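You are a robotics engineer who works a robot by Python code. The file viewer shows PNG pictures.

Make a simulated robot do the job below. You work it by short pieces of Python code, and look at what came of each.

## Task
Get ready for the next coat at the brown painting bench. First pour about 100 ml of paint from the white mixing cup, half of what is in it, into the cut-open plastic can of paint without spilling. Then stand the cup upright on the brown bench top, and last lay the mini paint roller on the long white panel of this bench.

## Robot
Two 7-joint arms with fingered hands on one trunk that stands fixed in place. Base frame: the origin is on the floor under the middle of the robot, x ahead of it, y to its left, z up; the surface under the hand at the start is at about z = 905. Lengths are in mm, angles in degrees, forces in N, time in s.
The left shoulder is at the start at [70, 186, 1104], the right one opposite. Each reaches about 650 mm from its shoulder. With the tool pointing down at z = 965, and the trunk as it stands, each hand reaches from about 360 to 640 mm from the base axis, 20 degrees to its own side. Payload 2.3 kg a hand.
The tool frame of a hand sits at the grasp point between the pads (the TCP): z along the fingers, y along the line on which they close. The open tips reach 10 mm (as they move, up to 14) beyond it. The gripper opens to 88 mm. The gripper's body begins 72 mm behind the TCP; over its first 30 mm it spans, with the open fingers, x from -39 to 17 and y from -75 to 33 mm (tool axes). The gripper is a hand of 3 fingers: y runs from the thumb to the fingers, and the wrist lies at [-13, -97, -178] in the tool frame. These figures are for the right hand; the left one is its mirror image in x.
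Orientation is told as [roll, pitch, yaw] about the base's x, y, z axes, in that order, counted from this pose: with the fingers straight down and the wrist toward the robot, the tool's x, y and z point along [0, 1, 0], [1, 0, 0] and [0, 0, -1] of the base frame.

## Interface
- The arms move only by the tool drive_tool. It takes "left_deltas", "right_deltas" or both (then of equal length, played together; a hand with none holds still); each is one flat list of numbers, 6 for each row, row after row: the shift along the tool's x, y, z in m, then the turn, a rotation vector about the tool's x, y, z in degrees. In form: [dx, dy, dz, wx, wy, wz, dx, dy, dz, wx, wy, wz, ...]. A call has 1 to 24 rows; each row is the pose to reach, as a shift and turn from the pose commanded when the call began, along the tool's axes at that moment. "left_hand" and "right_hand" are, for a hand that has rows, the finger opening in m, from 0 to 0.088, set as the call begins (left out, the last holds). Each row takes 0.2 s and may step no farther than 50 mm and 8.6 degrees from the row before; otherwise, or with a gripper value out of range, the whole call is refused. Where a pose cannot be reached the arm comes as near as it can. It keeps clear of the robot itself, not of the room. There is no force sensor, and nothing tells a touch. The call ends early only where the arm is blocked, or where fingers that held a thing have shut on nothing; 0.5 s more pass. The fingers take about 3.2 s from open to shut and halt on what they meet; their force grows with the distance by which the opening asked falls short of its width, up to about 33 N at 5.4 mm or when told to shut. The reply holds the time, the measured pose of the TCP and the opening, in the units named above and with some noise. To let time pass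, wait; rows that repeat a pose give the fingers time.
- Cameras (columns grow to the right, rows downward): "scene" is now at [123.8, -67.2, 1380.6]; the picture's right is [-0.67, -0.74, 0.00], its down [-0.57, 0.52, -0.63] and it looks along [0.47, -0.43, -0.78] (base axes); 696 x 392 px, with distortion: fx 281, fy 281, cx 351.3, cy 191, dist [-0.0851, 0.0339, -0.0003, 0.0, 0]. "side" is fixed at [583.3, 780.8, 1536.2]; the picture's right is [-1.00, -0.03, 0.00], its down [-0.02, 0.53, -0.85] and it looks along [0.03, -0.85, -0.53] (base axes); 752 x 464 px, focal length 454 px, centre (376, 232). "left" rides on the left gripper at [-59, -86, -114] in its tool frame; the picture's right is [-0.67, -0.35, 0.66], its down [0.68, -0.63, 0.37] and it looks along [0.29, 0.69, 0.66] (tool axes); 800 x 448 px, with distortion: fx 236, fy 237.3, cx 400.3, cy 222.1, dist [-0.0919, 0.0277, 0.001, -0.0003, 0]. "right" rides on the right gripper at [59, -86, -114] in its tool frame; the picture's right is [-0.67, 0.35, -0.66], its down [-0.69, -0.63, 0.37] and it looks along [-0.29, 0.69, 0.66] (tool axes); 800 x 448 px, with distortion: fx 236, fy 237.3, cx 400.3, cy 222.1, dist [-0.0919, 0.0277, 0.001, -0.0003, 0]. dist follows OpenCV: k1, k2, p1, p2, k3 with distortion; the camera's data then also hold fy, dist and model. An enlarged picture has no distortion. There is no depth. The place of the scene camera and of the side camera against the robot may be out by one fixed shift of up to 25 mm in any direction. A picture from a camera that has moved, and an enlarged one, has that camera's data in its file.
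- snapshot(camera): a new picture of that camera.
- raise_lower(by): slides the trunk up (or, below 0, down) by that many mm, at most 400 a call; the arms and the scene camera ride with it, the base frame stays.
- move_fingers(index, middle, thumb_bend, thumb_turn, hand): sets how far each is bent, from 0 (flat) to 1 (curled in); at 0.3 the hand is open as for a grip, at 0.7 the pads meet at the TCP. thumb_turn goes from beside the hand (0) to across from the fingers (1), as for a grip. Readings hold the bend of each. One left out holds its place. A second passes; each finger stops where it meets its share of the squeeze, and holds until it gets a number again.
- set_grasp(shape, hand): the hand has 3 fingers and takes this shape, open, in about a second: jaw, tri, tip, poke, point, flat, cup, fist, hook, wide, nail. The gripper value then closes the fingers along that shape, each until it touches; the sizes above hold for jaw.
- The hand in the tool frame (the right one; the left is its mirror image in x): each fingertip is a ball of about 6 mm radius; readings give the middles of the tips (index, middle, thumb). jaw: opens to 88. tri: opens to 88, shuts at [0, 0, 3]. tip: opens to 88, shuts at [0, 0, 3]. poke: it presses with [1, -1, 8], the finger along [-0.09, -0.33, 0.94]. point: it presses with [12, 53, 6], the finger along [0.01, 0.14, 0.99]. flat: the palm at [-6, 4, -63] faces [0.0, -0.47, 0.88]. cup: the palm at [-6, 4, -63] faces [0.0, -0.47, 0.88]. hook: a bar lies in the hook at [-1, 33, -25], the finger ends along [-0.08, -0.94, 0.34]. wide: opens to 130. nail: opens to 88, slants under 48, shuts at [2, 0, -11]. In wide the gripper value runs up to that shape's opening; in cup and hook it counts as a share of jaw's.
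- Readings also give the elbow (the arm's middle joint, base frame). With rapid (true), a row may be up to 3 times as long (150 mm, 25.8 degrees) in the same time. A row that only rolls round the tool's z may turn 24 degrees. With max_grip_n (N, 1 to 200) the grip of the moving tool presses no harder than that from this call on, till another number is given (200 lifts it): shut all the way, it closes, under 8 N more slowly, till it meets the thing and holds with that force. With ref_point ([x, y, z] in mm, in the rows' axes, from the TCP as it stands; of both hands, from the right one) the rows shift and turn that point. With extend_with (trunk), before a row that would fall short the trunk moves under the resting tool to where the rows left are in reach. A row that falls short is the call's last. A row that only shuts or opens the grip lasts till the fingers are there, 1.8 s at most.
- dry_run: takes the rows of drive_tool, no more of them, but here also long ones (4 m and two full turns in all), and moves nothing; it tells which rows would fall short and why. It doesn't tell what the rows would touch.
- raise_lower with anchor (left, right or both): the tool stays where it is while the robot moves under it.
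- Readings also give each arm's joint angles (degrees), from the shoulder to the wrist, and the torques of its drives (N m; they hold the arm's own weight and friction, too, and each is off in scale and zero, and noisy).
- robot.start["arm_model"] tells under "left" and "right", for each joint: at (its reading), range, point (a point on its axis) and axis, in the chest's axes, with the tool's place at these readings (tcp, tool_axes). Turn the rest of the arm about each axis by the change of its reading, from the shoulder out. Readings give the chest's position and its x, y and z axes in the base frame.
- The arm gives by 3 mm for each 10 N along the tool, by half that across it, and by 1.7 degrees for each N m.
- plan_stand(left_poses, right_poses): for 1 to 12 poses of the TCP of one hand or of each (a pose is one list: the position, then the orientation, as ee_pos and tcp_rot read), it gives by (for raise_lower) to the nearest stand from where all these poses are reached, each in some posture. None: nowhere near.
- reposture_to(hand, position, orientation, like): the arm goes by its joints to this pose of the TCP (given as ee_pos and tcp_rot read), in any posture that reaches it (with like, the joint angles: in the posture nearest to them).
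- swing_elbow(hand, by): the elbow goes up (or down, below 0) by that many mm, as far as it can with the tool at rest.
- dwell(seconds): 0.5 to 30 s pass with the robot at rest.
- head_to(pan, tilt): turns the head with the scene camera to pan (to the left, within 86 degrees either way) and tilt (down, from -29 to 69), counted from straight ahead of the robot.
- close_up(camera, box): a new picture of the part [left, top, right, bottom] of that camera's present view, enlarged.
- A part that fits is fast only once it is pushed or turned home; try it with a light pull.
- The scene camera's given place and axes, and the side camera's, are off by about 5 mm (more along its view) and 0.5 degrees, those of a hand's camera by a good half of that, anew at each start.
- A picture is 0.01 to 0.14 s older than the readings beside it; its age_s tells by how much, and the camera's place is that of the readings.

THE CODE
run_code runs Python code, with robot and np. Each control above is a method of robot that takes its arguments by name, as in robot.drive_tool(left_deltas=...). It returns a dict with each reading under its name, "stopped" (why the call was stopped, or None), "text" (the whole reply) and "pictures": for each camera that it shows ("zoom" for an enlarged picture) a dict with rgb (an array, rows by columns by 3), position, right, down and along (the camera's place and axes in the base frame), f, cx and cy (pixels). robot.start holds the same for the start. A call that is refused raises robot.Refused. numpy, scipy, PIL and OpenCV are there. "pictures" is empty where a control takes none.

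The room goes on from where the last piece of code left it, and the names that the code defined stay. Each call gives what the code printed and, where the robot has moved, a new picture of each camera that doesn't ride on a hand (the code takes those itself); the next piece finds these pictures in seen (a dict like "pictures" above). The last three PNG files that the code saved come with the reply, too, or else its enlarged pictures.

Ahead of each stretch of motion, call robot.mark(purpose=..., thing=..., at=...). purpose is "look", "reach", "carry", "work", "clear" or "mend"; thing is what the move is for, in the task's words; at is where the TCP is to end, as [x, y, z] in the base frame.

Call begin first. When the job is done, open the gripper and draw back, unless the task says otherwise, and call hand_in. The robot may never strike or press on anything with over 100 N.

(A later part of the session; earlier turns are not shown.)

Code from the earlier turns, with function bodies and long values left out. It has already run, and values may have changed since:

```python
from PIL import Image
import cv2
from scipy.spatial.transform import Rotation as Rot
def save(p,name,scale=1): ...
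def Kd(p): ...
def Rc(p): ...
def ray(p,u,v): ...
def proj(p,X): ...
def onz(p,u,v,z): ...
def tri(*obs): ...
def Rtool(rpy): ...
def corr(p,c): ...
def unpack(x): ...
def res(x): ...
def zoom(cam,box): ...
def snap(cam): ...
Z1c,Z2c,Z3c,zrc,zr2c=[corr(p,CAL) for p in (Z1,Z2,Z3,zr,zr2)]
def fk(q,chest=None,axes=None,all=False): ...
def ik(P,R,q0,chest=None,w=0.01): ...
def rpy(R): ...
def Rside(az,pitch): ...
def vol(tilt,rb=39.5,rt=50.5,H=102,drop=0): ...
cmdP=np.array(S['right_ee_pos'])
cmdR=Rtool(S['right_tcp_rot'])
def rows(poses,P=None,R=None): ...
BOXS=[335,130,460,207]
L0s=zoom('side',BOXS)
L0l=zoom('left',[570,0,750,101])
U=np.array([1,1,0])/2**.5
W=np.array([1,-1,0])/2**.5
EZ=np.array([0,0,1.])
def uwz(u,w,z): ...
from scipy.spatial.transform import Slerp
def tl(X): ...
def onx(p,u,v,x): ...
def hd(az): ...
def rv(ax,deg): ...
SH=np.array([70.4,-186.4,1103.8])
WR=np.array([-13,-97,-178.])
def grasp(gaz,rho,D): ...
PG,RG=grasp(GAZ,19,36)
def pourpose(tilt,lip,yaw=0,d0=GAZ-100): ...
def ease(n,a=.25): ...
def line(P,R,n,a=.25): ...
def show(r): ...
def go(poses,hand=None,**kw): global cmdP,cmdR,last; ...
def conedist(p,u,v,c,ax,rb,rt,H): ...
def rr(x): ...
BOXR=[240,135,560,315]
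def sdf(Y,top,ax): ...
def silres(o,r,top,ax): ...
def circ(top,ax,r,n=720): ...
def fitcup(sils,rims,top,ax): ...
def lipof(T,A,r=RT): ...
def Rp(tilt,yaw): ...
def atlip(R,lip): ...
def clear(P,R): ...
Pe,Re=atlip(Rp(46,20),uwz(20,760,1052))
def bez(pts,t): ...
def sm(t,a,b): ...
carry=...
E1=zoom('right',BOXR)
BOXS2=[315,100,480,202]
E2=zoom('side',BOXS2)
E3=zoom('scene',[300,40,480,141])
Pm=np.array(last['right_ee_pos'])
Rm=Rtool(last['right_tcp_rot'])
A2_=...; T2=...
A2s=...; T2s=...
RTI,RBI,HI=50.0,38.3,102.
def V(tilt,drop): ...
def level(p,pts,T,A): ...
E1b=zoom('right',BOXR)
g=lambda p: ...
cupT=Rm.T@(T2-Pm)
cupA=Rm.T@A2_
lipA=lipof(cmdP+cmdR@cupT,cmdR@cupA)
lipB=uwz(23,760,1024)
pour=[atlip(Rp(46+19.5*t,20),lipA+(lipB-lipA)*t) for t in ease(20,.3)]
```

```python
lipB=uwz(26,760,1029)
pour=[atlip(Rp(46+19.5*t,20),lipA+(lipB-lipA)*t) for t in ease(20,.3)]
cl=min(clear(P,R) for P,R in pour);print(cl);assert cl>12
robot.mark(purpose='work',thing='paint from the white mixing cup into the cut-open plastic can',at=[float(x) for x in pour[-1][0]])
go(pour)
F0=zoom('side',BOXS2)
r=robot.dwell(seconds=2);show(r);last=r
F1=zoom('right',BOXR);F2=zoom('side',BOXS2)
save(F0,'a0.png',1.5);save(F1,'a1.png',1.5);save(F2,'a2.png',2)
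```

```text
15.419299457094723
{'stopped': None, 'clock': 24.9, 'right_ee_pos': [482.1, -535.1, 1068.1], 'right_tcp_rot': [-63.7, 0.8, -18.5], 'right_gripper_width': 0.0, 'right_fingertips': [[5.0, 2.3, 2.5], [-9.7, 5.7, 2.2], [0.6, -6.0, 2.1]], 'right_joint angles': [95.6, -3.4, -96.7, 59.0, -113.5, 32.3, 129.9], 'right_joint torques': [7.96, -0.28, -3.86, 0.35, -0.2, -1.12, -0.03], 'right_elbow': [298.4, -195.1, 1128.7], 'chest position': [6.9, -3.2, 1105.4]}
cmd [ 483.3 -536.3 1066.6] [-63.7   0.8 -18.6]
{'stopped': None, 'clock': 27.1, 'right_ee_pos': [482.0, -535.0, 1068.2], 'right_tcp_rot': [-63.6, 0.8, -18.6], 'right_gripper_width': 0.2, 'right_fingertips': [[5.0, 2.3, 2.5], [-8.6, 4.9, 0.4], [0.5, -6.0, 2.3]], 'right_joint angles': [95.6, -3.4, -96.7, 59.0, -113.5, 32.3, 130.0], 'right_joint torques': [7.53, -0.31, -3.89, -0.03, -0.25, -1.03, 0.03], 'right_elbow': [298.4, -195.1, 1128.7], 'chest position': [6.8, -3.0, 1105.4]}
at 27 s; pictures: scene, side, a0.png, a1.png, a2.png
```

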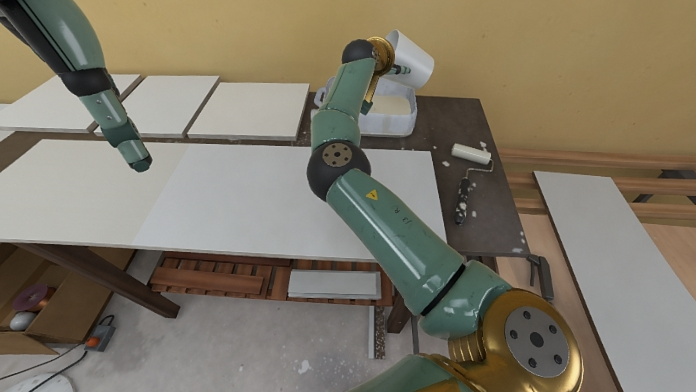

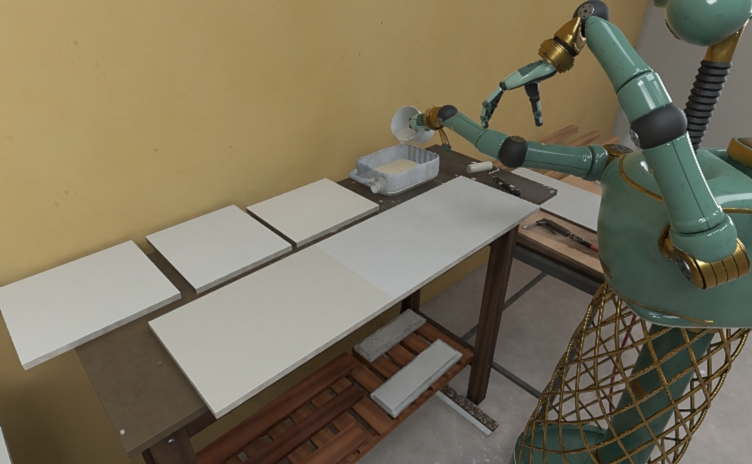

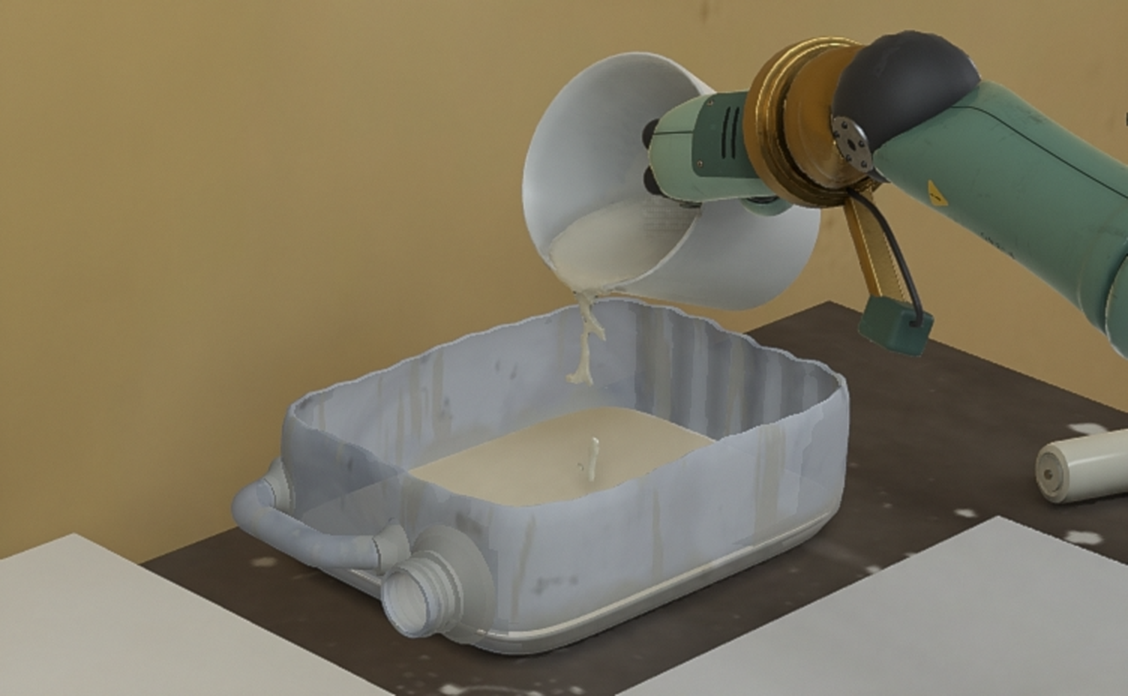

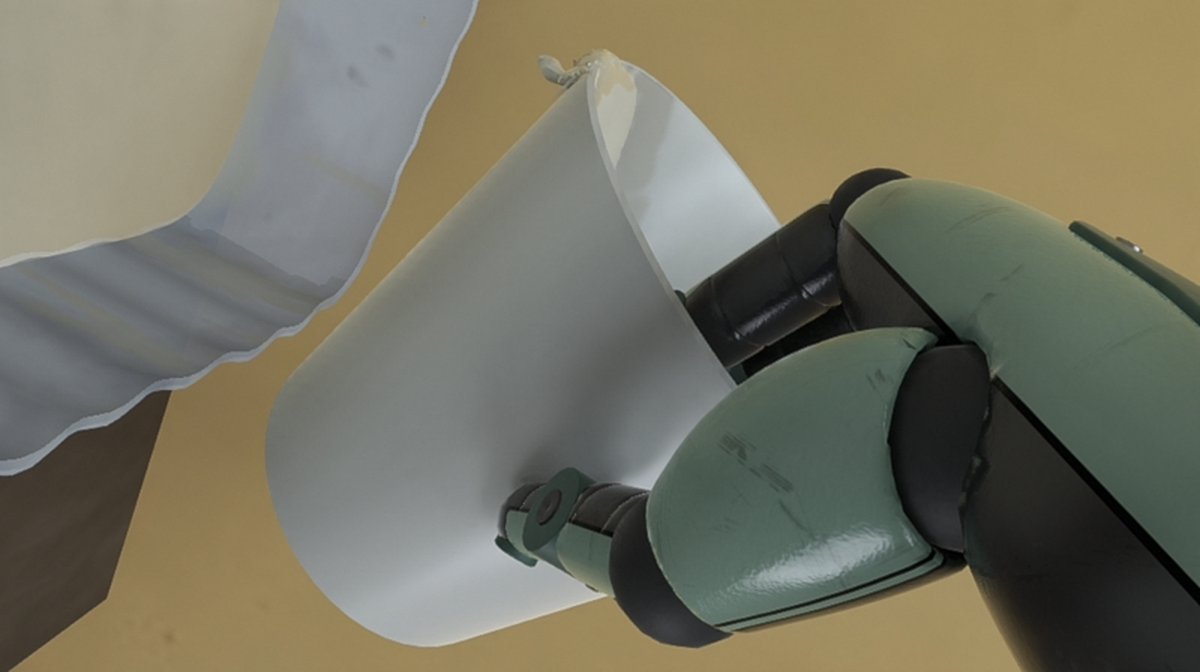

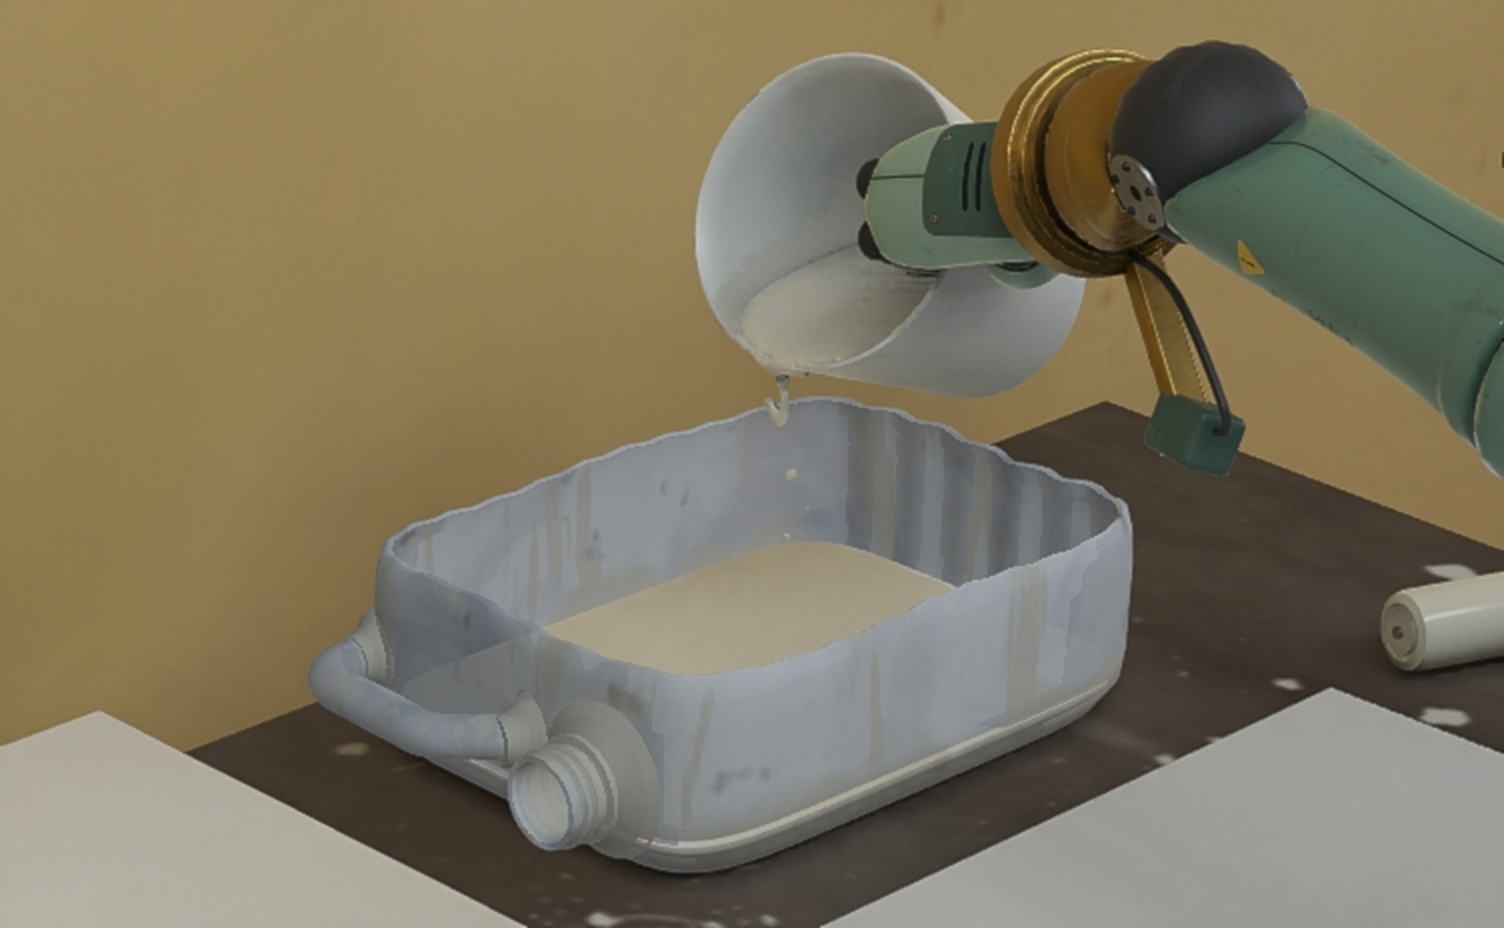

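```python
Pm=np.array(last['right_ee_pos']);Rm=Rtool(last['right_tcp_rot'])
T3,A3_=fitcup([(F1,np.array([(550,106),(490,167),(430,229),(360,302),(295,372),(265,445),(278,520),(315,587),(370,633),(430,647),(510,627),(590,602)])/1.5)],[(F1,np.array([(640,69),(680,100),(720,145),(765,204),(588,110),(605,172),(635,238),(675,308),(715,366)])/1.5)],Pm+Rm@cupT,Rm@cupA)
T3s,A3s=fitcup([(F2,np.array([(850,380),(910,390),(975,398),(1020,385),(1060,348),(1080,305),(950,103)])/2)],[(F2,np.array([(900,64),(850,52),(800,63),(750,99),(712,157),(695,230),(705,290),(728,335),(860,358),(900,327),(925,295)])/2)],T3,A3_)
level(F2,np.array([(748,305),(770,285),(800,266),(830,252),(852,246)])/2,T3s,A3s)
from scipy.ndimage import map_coordinates,gaussian_filter1d
def edgepos(p,a,b,rng=14):
    im=np.asarray(p['rgb']).astype(float);ch=(im[...,0]-im[...,2])/im.sum(2)
    xs=np.linspace(a[0],b[0],120);ys=np.linspace(a[1],b[1],120);off=np.arange(-rng,8,.1)
    pr=np.array([map_coordinates(ch,[ys+o,xs],order=1).mean() for o in off]);d=gaussian_filter1d(pr,8,order=1)
    return off[np.argmax(d)]
def canrise():
    L=zoom('side',BOXS);e0=edgepos(L0s,(265,226),(370,188));e=edgepos(L,(265,226),(370,188))
    X_=onz(L0s,317,207,917);k=(proj(L0s,X_)-proj(L0s,X_+EZ))[0,1]
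    Ll=zoom('left',[570,0,750,101])
    print('rise mm',(e0-e)/k,e0,e,k);return L,Ll
print((edgepos(E2,(285,310),(370,279))-edgepos(F2,(285,310),(370,279))))
L1,L1l=canrise()
G1=zoom('right',BOXR);G2=zoom('side',BOXS2)
save(G1,'a1.png',1.5);save(G2,'a2.png',2)
for u,v in [(310,123),(360,128),(410,140),(422,160),(445,260),(464,350),(455,378),(400,390)]:
    Y=onz(zr2c,u,v,917);print(round(Y@U),round(Y@W))
```

```text
top [ 539.3 -533.1 1081. ] tilt 61.8 az 51.6 rms 0.19
top [ 539.4 -543.8 1077.4] tilt 62.1 az 49.6 rms 0.38
drop [-3.9 -4.7 -5.6 -6.1 -5.5] vol 162.81795122856505
code24:7: RuntimeWarning: invalid value encountered in divide
  im=np.asarray(p['rgb']).astype(float);ch=(im[...,0]-im[...,2])/im.sum(2)
1.699999999999994
rise mm 1.538515847335456 -0.20000000000004903 -2.80000000000004 1.6899403438079048
144 730
143 781
135 836
117 845
25 844
-52 841
-72 824
-73 765
at 32 s; pictures: a1.png, a2.png
```

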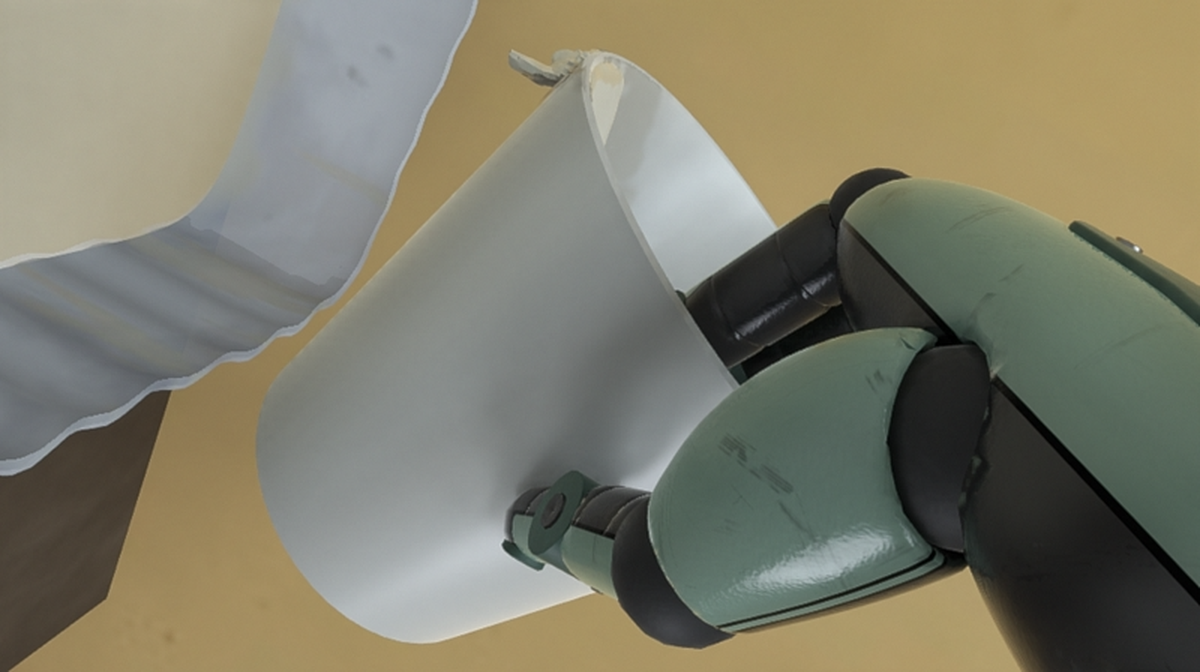

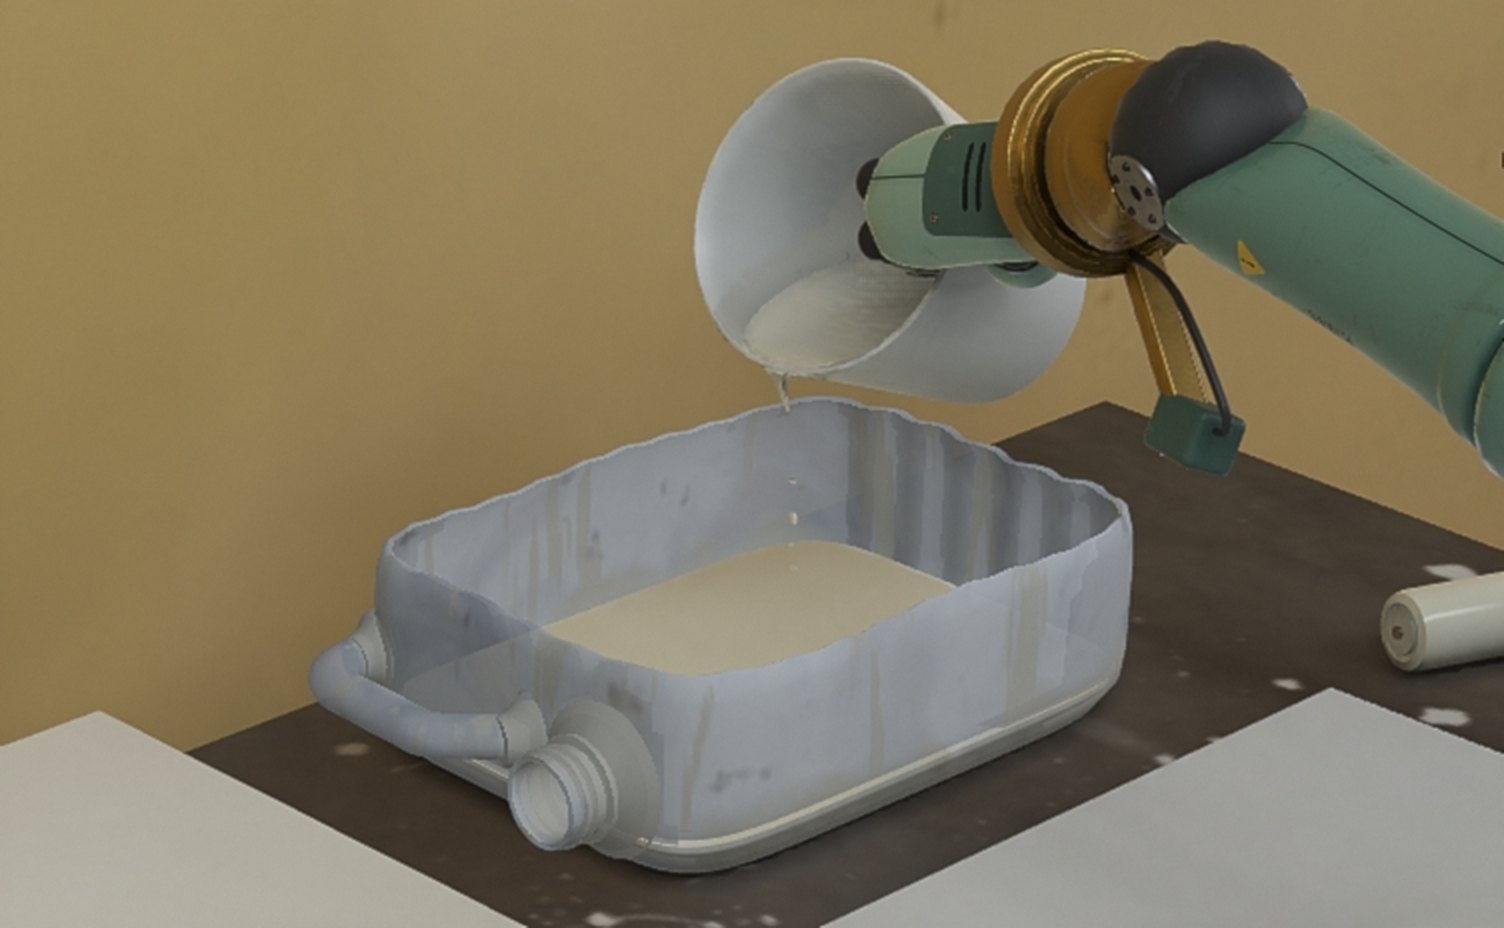

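```python
cupT=Rm.T@(T3-Pm);cupA=Rm.T@A3_
lipA=lipof(cmdP+cmdR@cupT,cmdR@cupA);lipB=lipA+[0,0,-9]
pour=[atlip(Rp(65.5+6*t,20),lipA+(lipB-lipA)*t) for t in ease(7,.3)]
cl=min(clear(P,R) for P,R in pour);print(cl);assert cl>12
robot.mark(purpose='work',thing='paint from the white mixing cup into the cut-open plastic can',at=[float(x) for x in pour[-1][0]])
go(pour)
r=robot.dwell(seconds=2);show(r);last=r
H1_=zoom('right',BOXR);H2_=zoom('side',BOXS2);L2,L2l=canrise()
save(H1_,'a1.png',1.5);save(H2_,'a2.png',2)
```

```text
16.752283420080442
{'stopped': None, 'clock': 33.3, 'right_ee_pos': [485.8, -532.4, 1064.2], 'right_tcp_rot': [-69.0, 3.0, -18.8], 'right_gripper_width': 0.0, 'right_fingertips': [[5.0, 2.3, 2.5], [-8.4, 5.3, 1.3], [0.0, -5.8, 1.9]], 'right_joint angles': [91.4, -4.1, -100.6, 57.7, -116.8, 32.8, 133.4], 'right_joint torques': [7.22, 0.34, -3.97, 0.13, -0.36, -0.89, 0.02], 'right_elbow': [299.4, -194.1, 1114.2], 'chest position': [6.0, -3.0, 1104.7]}
cmd [ 485.7 -533.3 1064. ] [-69.3   3.  -18.8]
{'stopped': None, 'clock': 35.4, 'right_ee_pos': [485.7, -532.6, 1064.4], 'right_tcp_rot': [-69.0, 3.0, -18.8], 'right_gripper_width': 0.0, 'right_fingertips': [[5.0, 2.3, 2.5], [-8.4, 5.3, 1.3], [0.0, -5.8, 1.9]], 'right_joint angles': [91.4, -4.1, -100.6, 57.6, -116.7, 32.8, 133.4], 'right_joint torques': [7.34, -0.14, -3.74, 0.29, -0.3, -0.88, -0.01], 'right_elbow': [299.4, -194.1, 1114.2], 'chest position': [5.9, -3.0, 1104.7]}
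rise mm 2.307773771003184 -0.20000000000004903 -4.100000000000035 1.6899403438079048
at 36 s; pictures: scene, side, a1.png, a2.png
```

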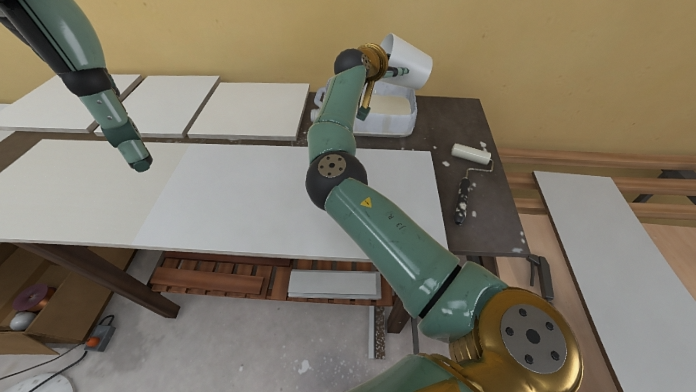

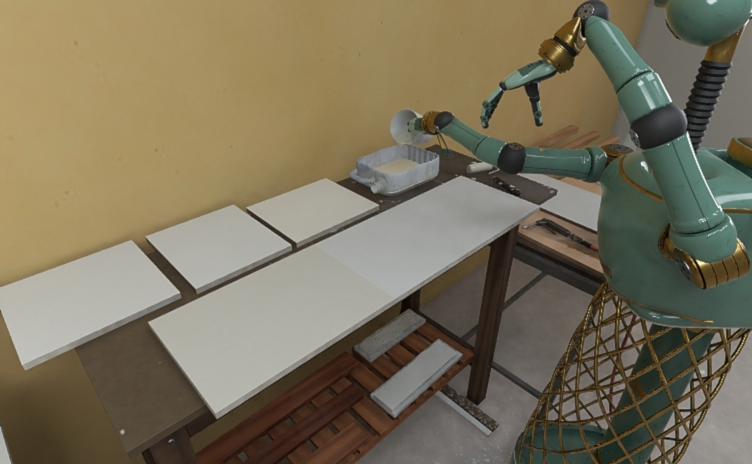

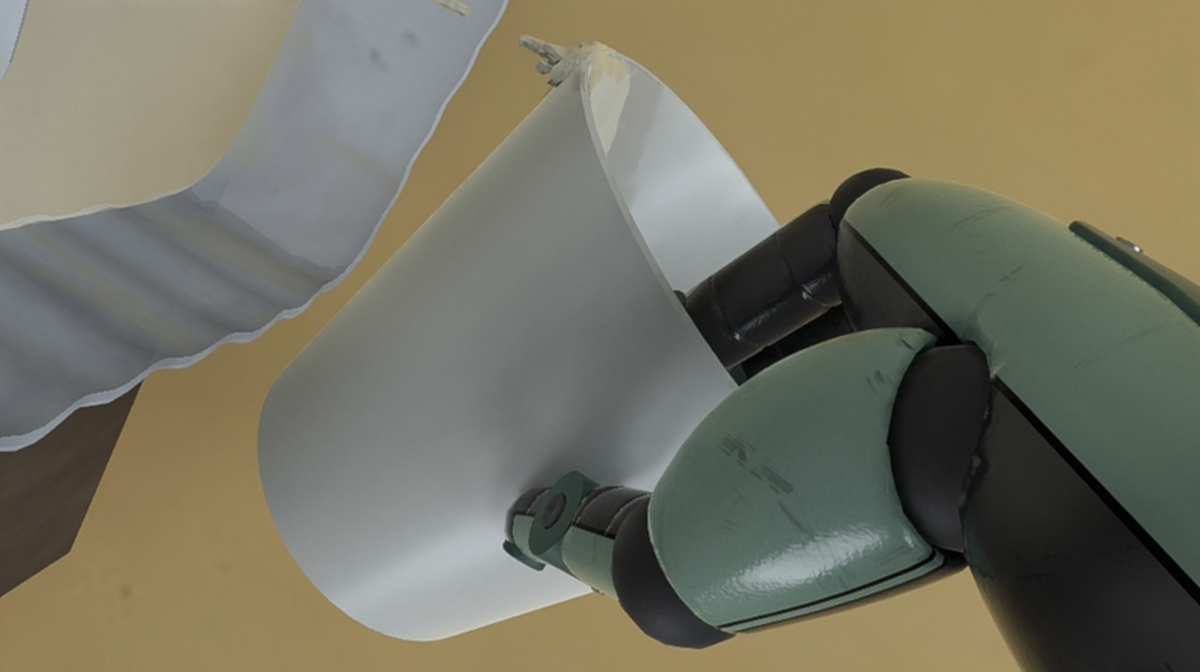

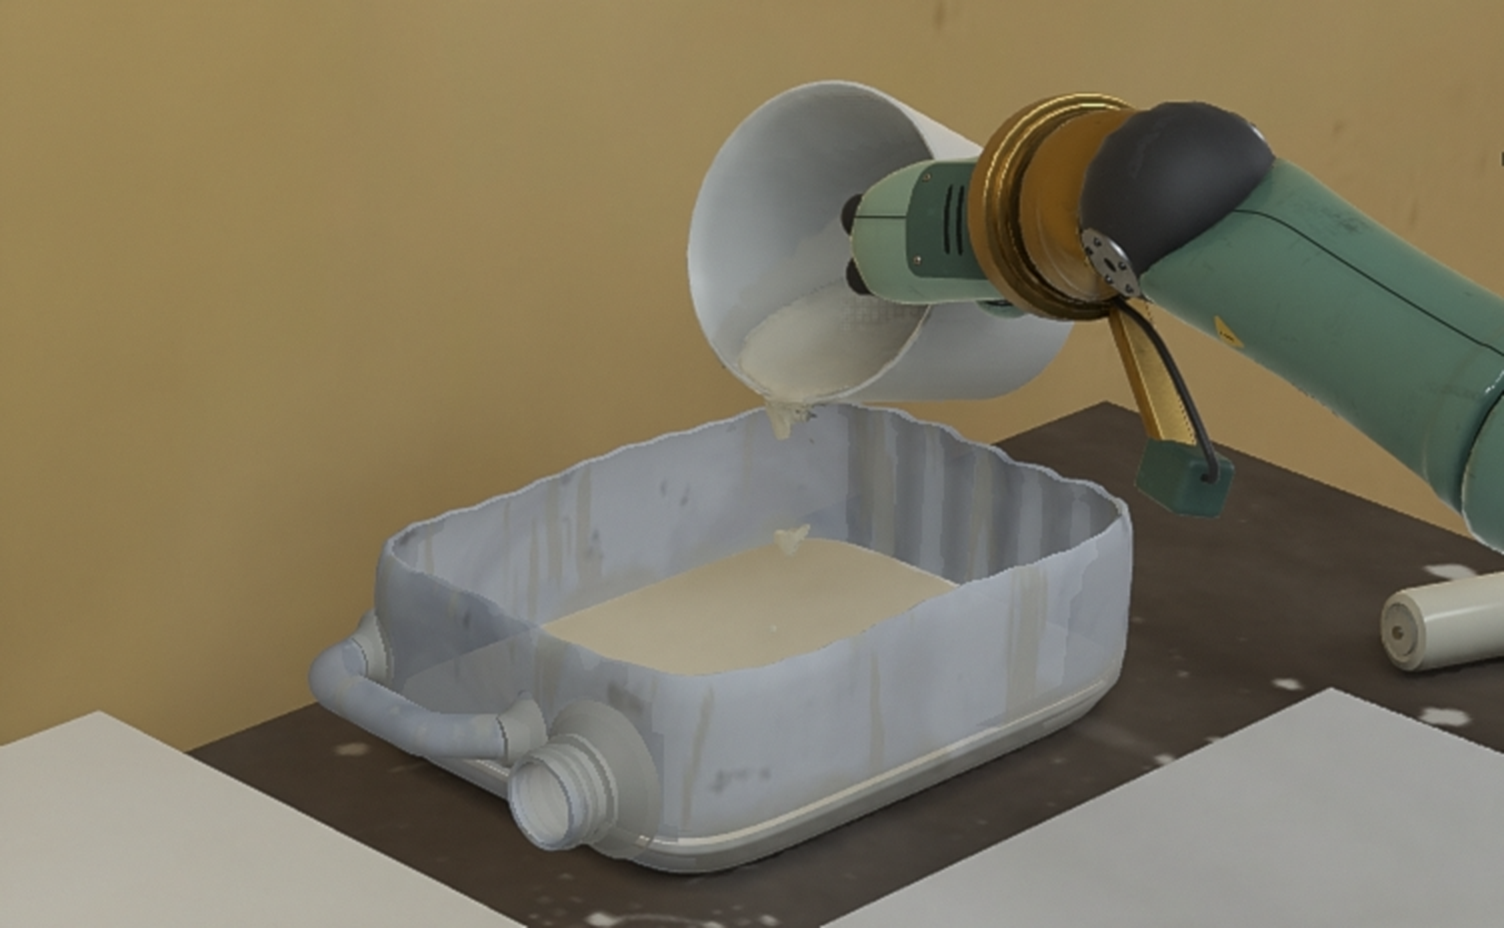

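```python
Pm=np.array(last['right_ee_pos']);Rm=Rtool(last['right_tcp_rot'])
T4,A4_=fitcup([(H1_,np.array([(540,101),(480,164),(410,239),(340,311),(283,373),(258,440),(270,512),(308,580),(362,626),(425,641),(505,621),(580,598)])/1.5)],[(H1_,np.array([(635,62),(680,98),(720,146),(765,206),(583,105),(603,172),(634,240),(674,308),(715,366)])/1.5)],Pm+Rm@cupT,Rm@cupA)
T4s,A4s=fitcup([(H2_,np.array([(870,401),(920,400),(975,399),(1015,388),(1050,358),(930,115),(965,137)])/2)],[(H2_,np.array([(875,88),(833,80),(785,91),(738,126),(703,182),(687,255),(696,315),(720,362),(850,393),(890,362),(920,325)])/2)],T4,A4_)
level(H2_,np.array([(746,337),(765,319),(790,303),(815,291),(840,283)])/2,T4s,A4s)
T3g,A3g=fitcup([(G2,np.array([(850,384),(910,394),(975,403),(1020,391),(1062,353),(1083,305),(950,106)])/2)],[(G2,np.array([(900,69),(850,58),(800,69),(750,104),(711,162),(694,235),(704,295),(727,340),(860,362),(900,331),(925,299)])/2)],T3,A3_)
level(G2,np.array([(752,315),(775,296),(800,279),(830,266),(852,261)])/2,T3g,A3g)
I1=zoom('right',BOXR);I2=zoom('side',BOXS2);L3,L3l=canrise()
save(I2,'a2.png',2)
Image.fromarray(np.vstack([L0l['rgb'],L3l['rgb']]).astype(np.uint8)).save('a1.png')
```

```text
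top [ 541.7 -528.3 1073.6] tilt 67.6 az 51.1 rms 0.21
top [ 542.4 -541.3 1067.8] tilt 68.0 az 49.9 rms 0.38
drop [-5.2 -6.1 -6.6 -6.6 -5.8] vol 117.54590723209955
top [ 539.7 -540.6 1076.7] tilt 62.3 az 49.0 rms 0.29
drop [-2.5 -2.7 -3.6 -3.5 -2.4] vol 141.81663119459913
rise mm 2.7219895760550377 -0.20000000000004903 -4.800000000000033 1.6899403438079048
at 40 s; pictures: a2.png, a1.png
```

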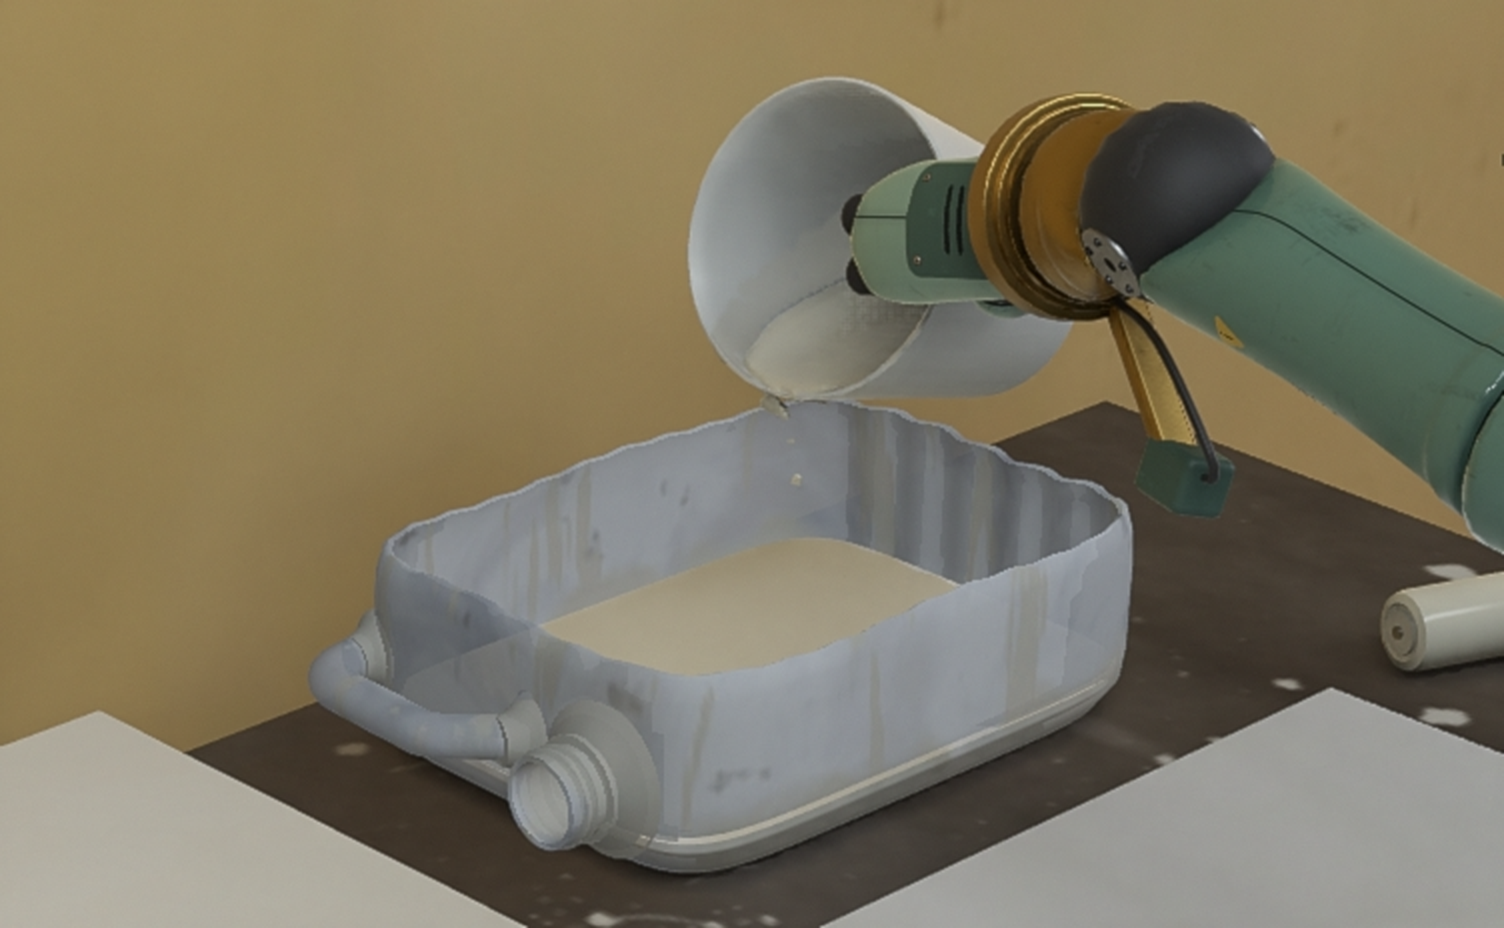

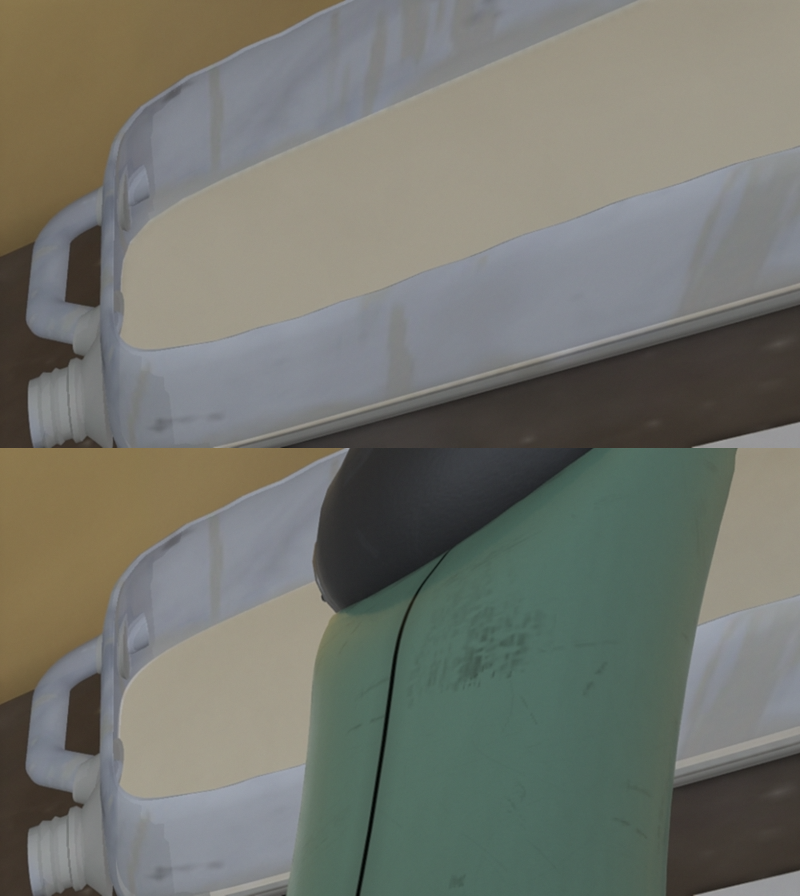

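```python
cupT=Rm.T@(T4-Pm);cupA=Rm.T@A4_
lipA=lipof(cmdP+cmdR@cupT,cmdR@cupA);lipB=uwz(22,758,1054)
back=[atlip(Rp(71.5-25.5*t,20),lipA+(lipB-lipA)*t) for t in ease(14,.5)]
cl=min(clear(P,R) for P,R in back);print(cl);assert cl>12
robot.mark(purpose='work',thing='white mixing cup, ending the pour',at=[float(x) for x in back[-1][0]])
go(back)
J1=zoom('right',BOXR);J2=zoom('side',BOXS2);L4,L4l=canrise()
save(J1,'a1.png',1.5);save(J2,'a2.png',2)
```

```text
16.419168528892442
{'stopped': None, 'clock': 43.3, 'right_ee_pos': [476.3, -547.1, 1065.0], 'right_tcp_rot': [-45.7, -6.3, -19.5], 'right_gripper_width': 0.0, 'right_fingertips': [[5.0, 2.3, 2.5], [-8.4, 5.3, 1.3], [0.0, -5.8, 1.9]], 'right_joint angles': [107.9, 2.3, -83.9, 60.7, -104.9, 31.9, 121.2], 'right_joint torques': [7.1, -0.96, -3.29, -1.04, 0.08, -0.93, -0.01], 'right_elbow': [287.9, -217.7, 1170.9], 'chest position': [5.6, -3.4, 1104.6]}
cmd [ 476.5 -549.  1064. ] [-45.4  -6.2 -19.5]
rise mm 2.7811632624910168 -0.20000000000004903 -4.900000000000032 1.6899403438079048
at 44 s; pictures: scene, side, a1.png, a2.png
```

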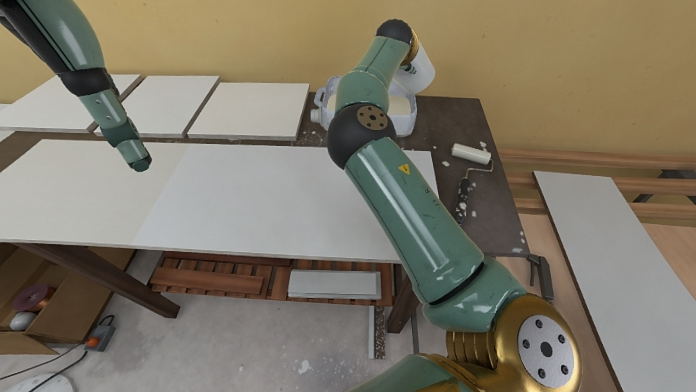

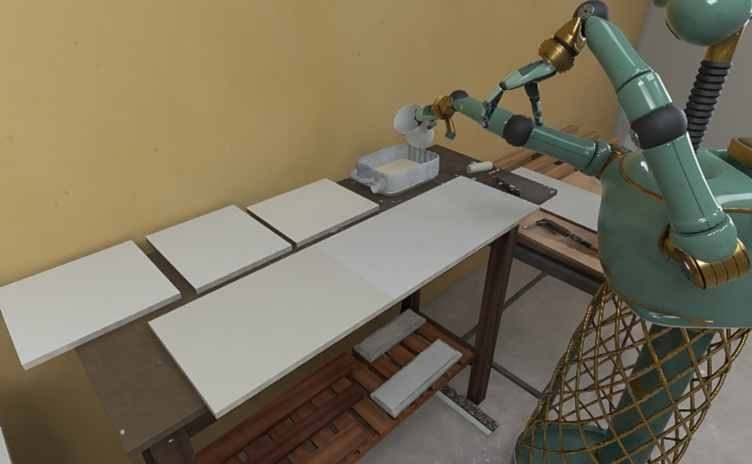

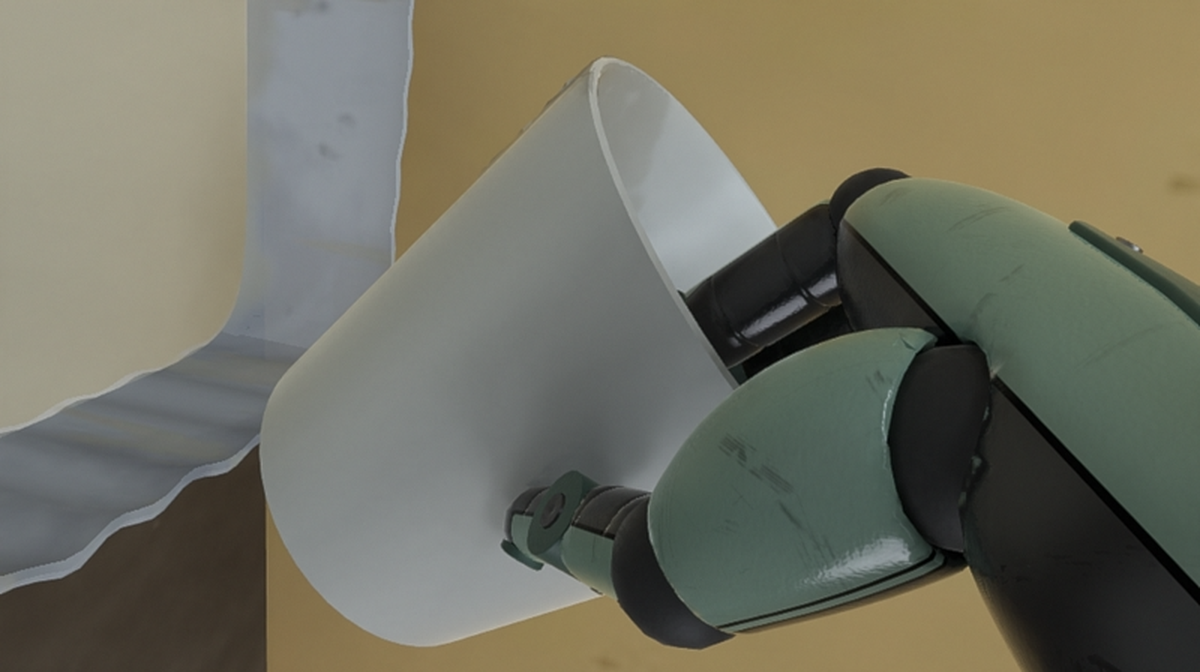

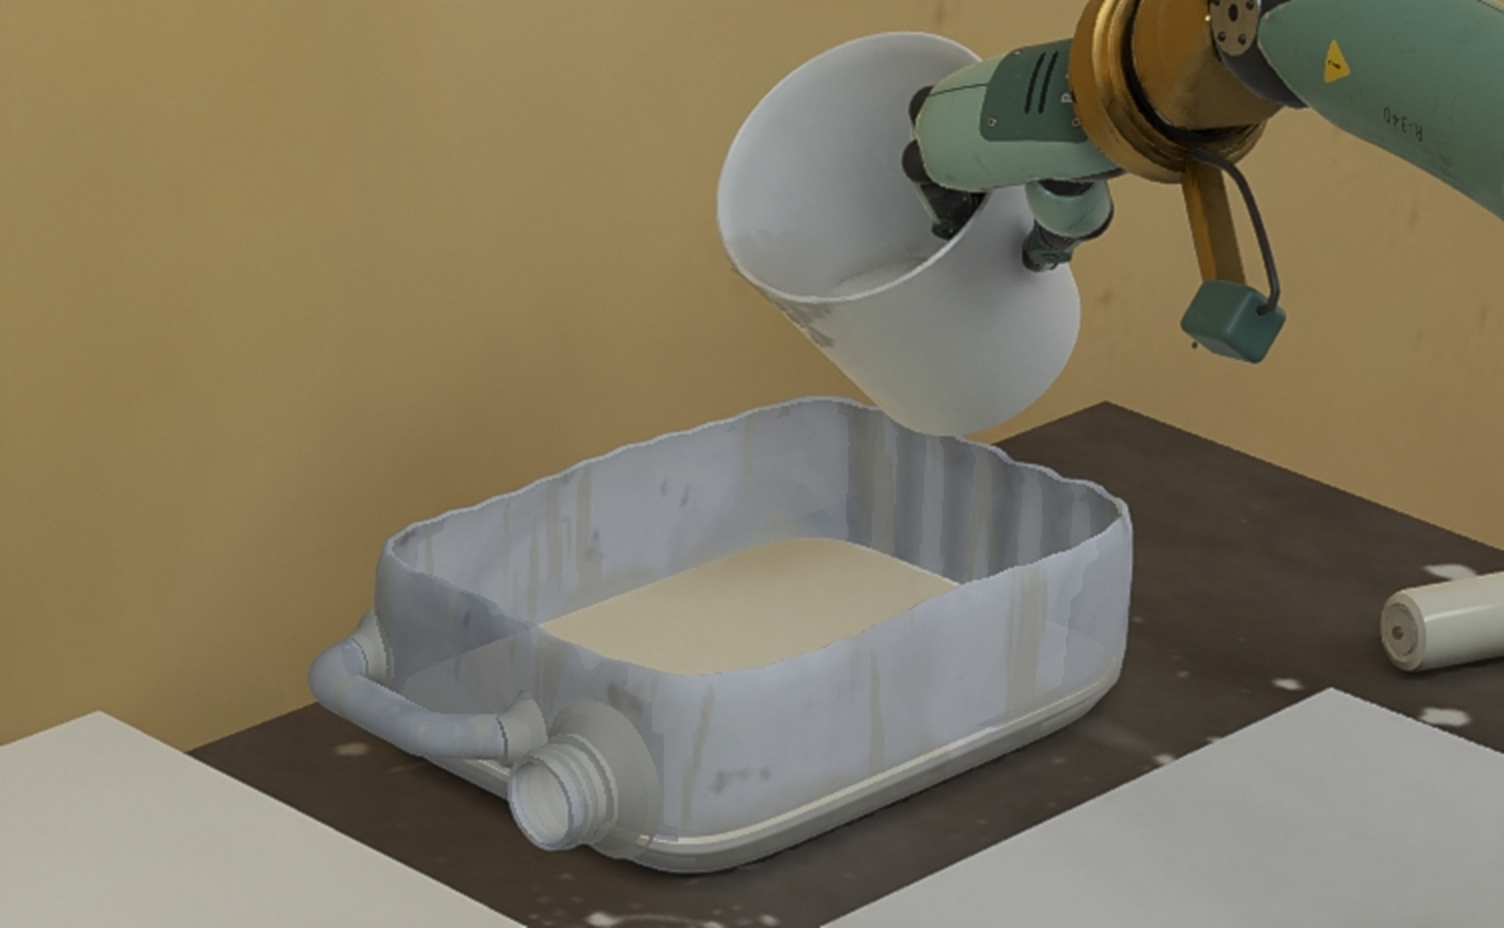

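```python
Pm=np.array(last['right_ee_pos']);Rm=Rtool(last['right_tcp_rot'])
T5,A5=fitcup([(J1,np.array([(490,169),(440,218),(395,262),(340,316),(285,375),(260,445),(272,517),(309,585),(362,631),(425,647),(505,626),(580,603)])/1.5)],[(J1,np.array([(607,57),(645,71),(685,103),(725,152),(765,208),(588,90),(600,150),(630,228),(674,307),(715,366)])/1.5)],Pm+Rm@cupT,Rm@cupA)
T5s,A5s=fitcup([(J2,np.array([(830,359),(860,388),(890,417),(935,436),(990,427),(1040,394),(1073,350),(1080,310),(1073,278)])/2)],[(J2,np.array([(965,47),(910,31),(860,37),(810,62),(760,107),(728,158),(716,205),(726,252),(757,287),(805,302),(860,296),(910,275),(955,241)])/2)],T5,A5)
level(J2,np.array([(842,280),(865,270),(890,262),(915,258)])/2,T5s,A5s)
cupT=Rm.T@(T5-Pm);cupA=Rm.T@A5
def upright(R,A):
    a=R@A;ax=np.cross(a,EZ);return rv(ax,np.degrees(np.arcsin(np.linalg.norm(ax))))@R
RD=upright(RG,cupA);PD=np.array([437,-672,1009.0])-RD@cupT
print(rpy(RD),PD,np.linalg.norm(PD+RD@WR-SH))
PD1=PD+[0,0,14]
sl=Slerp([0,1],Rot.from_matrix([cmdR,RD]))
ret=[(bez([cmdP,(cmdP+PD1)/2*[1,1,0]+[-8,0,1085],PD1+[-3,5,105],PD1],t),sl(sm(i/23,0,.85)).as_matrix()) for i,t in enumerate(ease(24))]
for P,R in ret: print(P,rpy(R),round(clear(P,R)),round(np.linalg.norm(P+R@WR-SH)))
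print(robot.dry_run(right_deltas=rows(ret))['text'])
```

```text
top [ 526.5 -549.2 1090.6] tilt 41.7 az 52.0 rms 0.29
top [ 527.7 -561.6 1086.9] tilt 41.8 az 50.2 rms 0.35
drop [27.6 27.  26.3 26.4] vol 117.02364760839096
[ -4.4 -16.9 -48.6] [ 411.5 -639.7  970.5] 423.1614034582011
[ 476.  -549.7 1064.3] [-45.4  -6.2 -19.5] 20 411
[ 474.3 -551.5 1065.2] [-45.2  -6.4 -19.7] 19 411
[ 471.5 -554.7 1066.5] [-44.4  -6.8 -20.2] 18 411
[ 467.8 -559.  1068.4] [-43.1  -7.5 -21. ] 17 411
[ 463.  -564.5 1070.5] [-41.4  -8.3 -22.1] 16 412
[ 457.5 -571.1 1072.7] [-39.3  -9.3 -23.5] 15 412
[ 451.7 -578.2 1074.5] [-36.9 -10.3 -25.1] 15 413
[ 446.2 -585.  1075.7] [-34.3 -11.4 -27. ] 19 415
[ 441.  -591.6 1076.1] [-31.4 -12.5 -29. ] 23 416
[ 436.2 -597.9 1075.5] [-28.3 -13.5 -31.2] 27 418
[ 431.8 -603.9 1074.1] [-25.1 -14.3 -33.4] 30 420
[ 427.7 -609.5 1071.5] [-21.9 -15.1 -35.7] 32 421
[ 424.1 -614.8 1067.8] [-18.8 -15.7 -38. ] 34 422
[ 420.8 -619.6 1062.8] [-15.7 -16.2 -40.3] 35 423
[ 418.1 -624.1 1056.4] [-12.9 -16.5 -42.3] 36 424
[ 415.7 -628.  1048.6] [-10.4 -16.7 -44.2] 37 424
[ 413.9 -631.5 1039.3] [ -8.2 -16.9 -45.8] 38 424
[ 412.5 -634.4 1028.3] [ -6.4 -16.9 -47.1] 38 424
[ 411.7 -636.6 1016.7] [ -5.2 -16.9 -48.1] 39 424
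[ 411.4 -638.  1006.1] [ -4.5 -16.9 -48.6] 38 424
[ 411.3 -638.9  997. ] [ -4.4 -16.9 -48.6] 38 424
[ 411.4 -639.4  990.2] [ -4.4 -16.9 -48.6] 38 424
[ 411.5 -639.7  985.9] [ -4.4 -16.9 -48.6] 37 424
[ 411.5 -639.7  984.5] [ -4.4 -16.9 -48.6] 37 424
every row is in reach
right fingertips at the last pose, as now bent (base frame): [[418.0, -638.0, 983.0], [408.0, -648.0, 985.0], [408.0, -635.0, 981.0]]
at 48 s; pictures: scene, side
```

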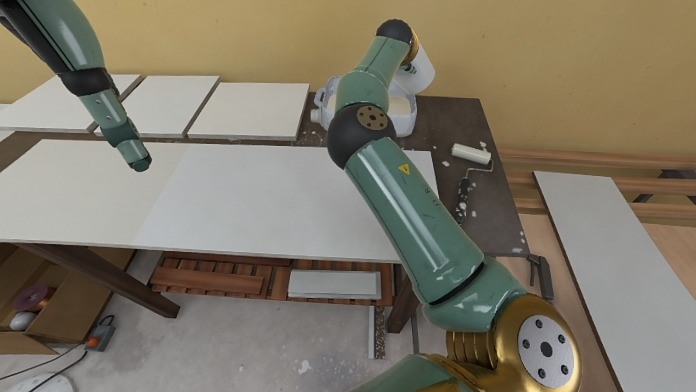

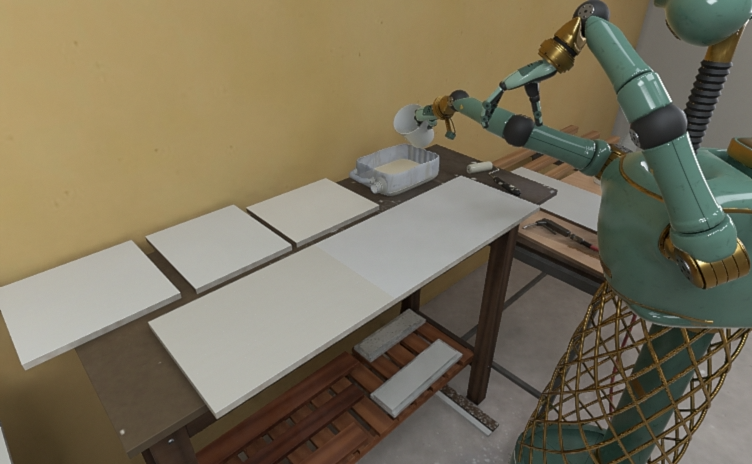

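```python
def onw(p,u,v,w):
    o,r=ray(p,u,v);return o+r*(w-o@W)/(r@W)
def wallmap(p,w=845,us=(-60,130),zs=(900,985),s=5):
    uu,zz=np.meshgrid(np.arange(us[0],us[1],1/s),np.arange(zs[1],zs[0],-1/s))
    Y=uu[...,None]*U+w*W+zz[...,None]*EZ;c=(Y-p['position'])@Rc(p)
    return cv2.remap(np.asarray(p['rgb']).astype(np.uint8),(p['f']*c[...,0]/c[...,2]+p['cx']).astype(np.float32),(p['f']*c[...,1]/c[...,2]+p['cy']).astype(np.float32),cv2.INTER_CUBIC)
L5,L5l=canrise()
ims=[]
for n,a,b,(u0,u1) in(('right',E1,J1,(-10,25)),('side',L0s,L5,(0,60)),('left',L0l,L5l,(80,105))):
    o=[]
    for p in(a,b):
        m=wallmap(p);ims.append(m);f=m.astype(float);ch=((f[...,0]-f[...,2])/(f.sum(2)+1))[:,(u0+60)*5:(u1+60)*5]
        d=gaussian_filter1d(ch,2,axis=0,order=1)
        rim=985-np.mean(np.argmin(d[5:120],0)+5)/5;pe=985-np.mean(np.argmax(d[290:390],0)+290)/5;o.append((rim,pe))
    print(n,np.round(o,2).tolist(),'rise %.2f'%((o[1][1]-o[1][0])-(o[0][1]-o[0][0])))
Image.fromarray(np.vstack([np.hstack(ims[i:i+2]) for i in(0,2,4)])).save('a1.png')
```

```text
rise mm 2.7219895760550377 -0.20000000000004903 -4.800000000000033 1.6899403438079048
right [[977.54, 918.01], [975.51, 918.37]] rise 2.39
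side [[975.92, 917.14], [975.94, 919.91]] rise 2.75
left [[974.41, 917.05], [975.04, 920.86]] rise 3.18
at 52 s; pictures: a1.png
```

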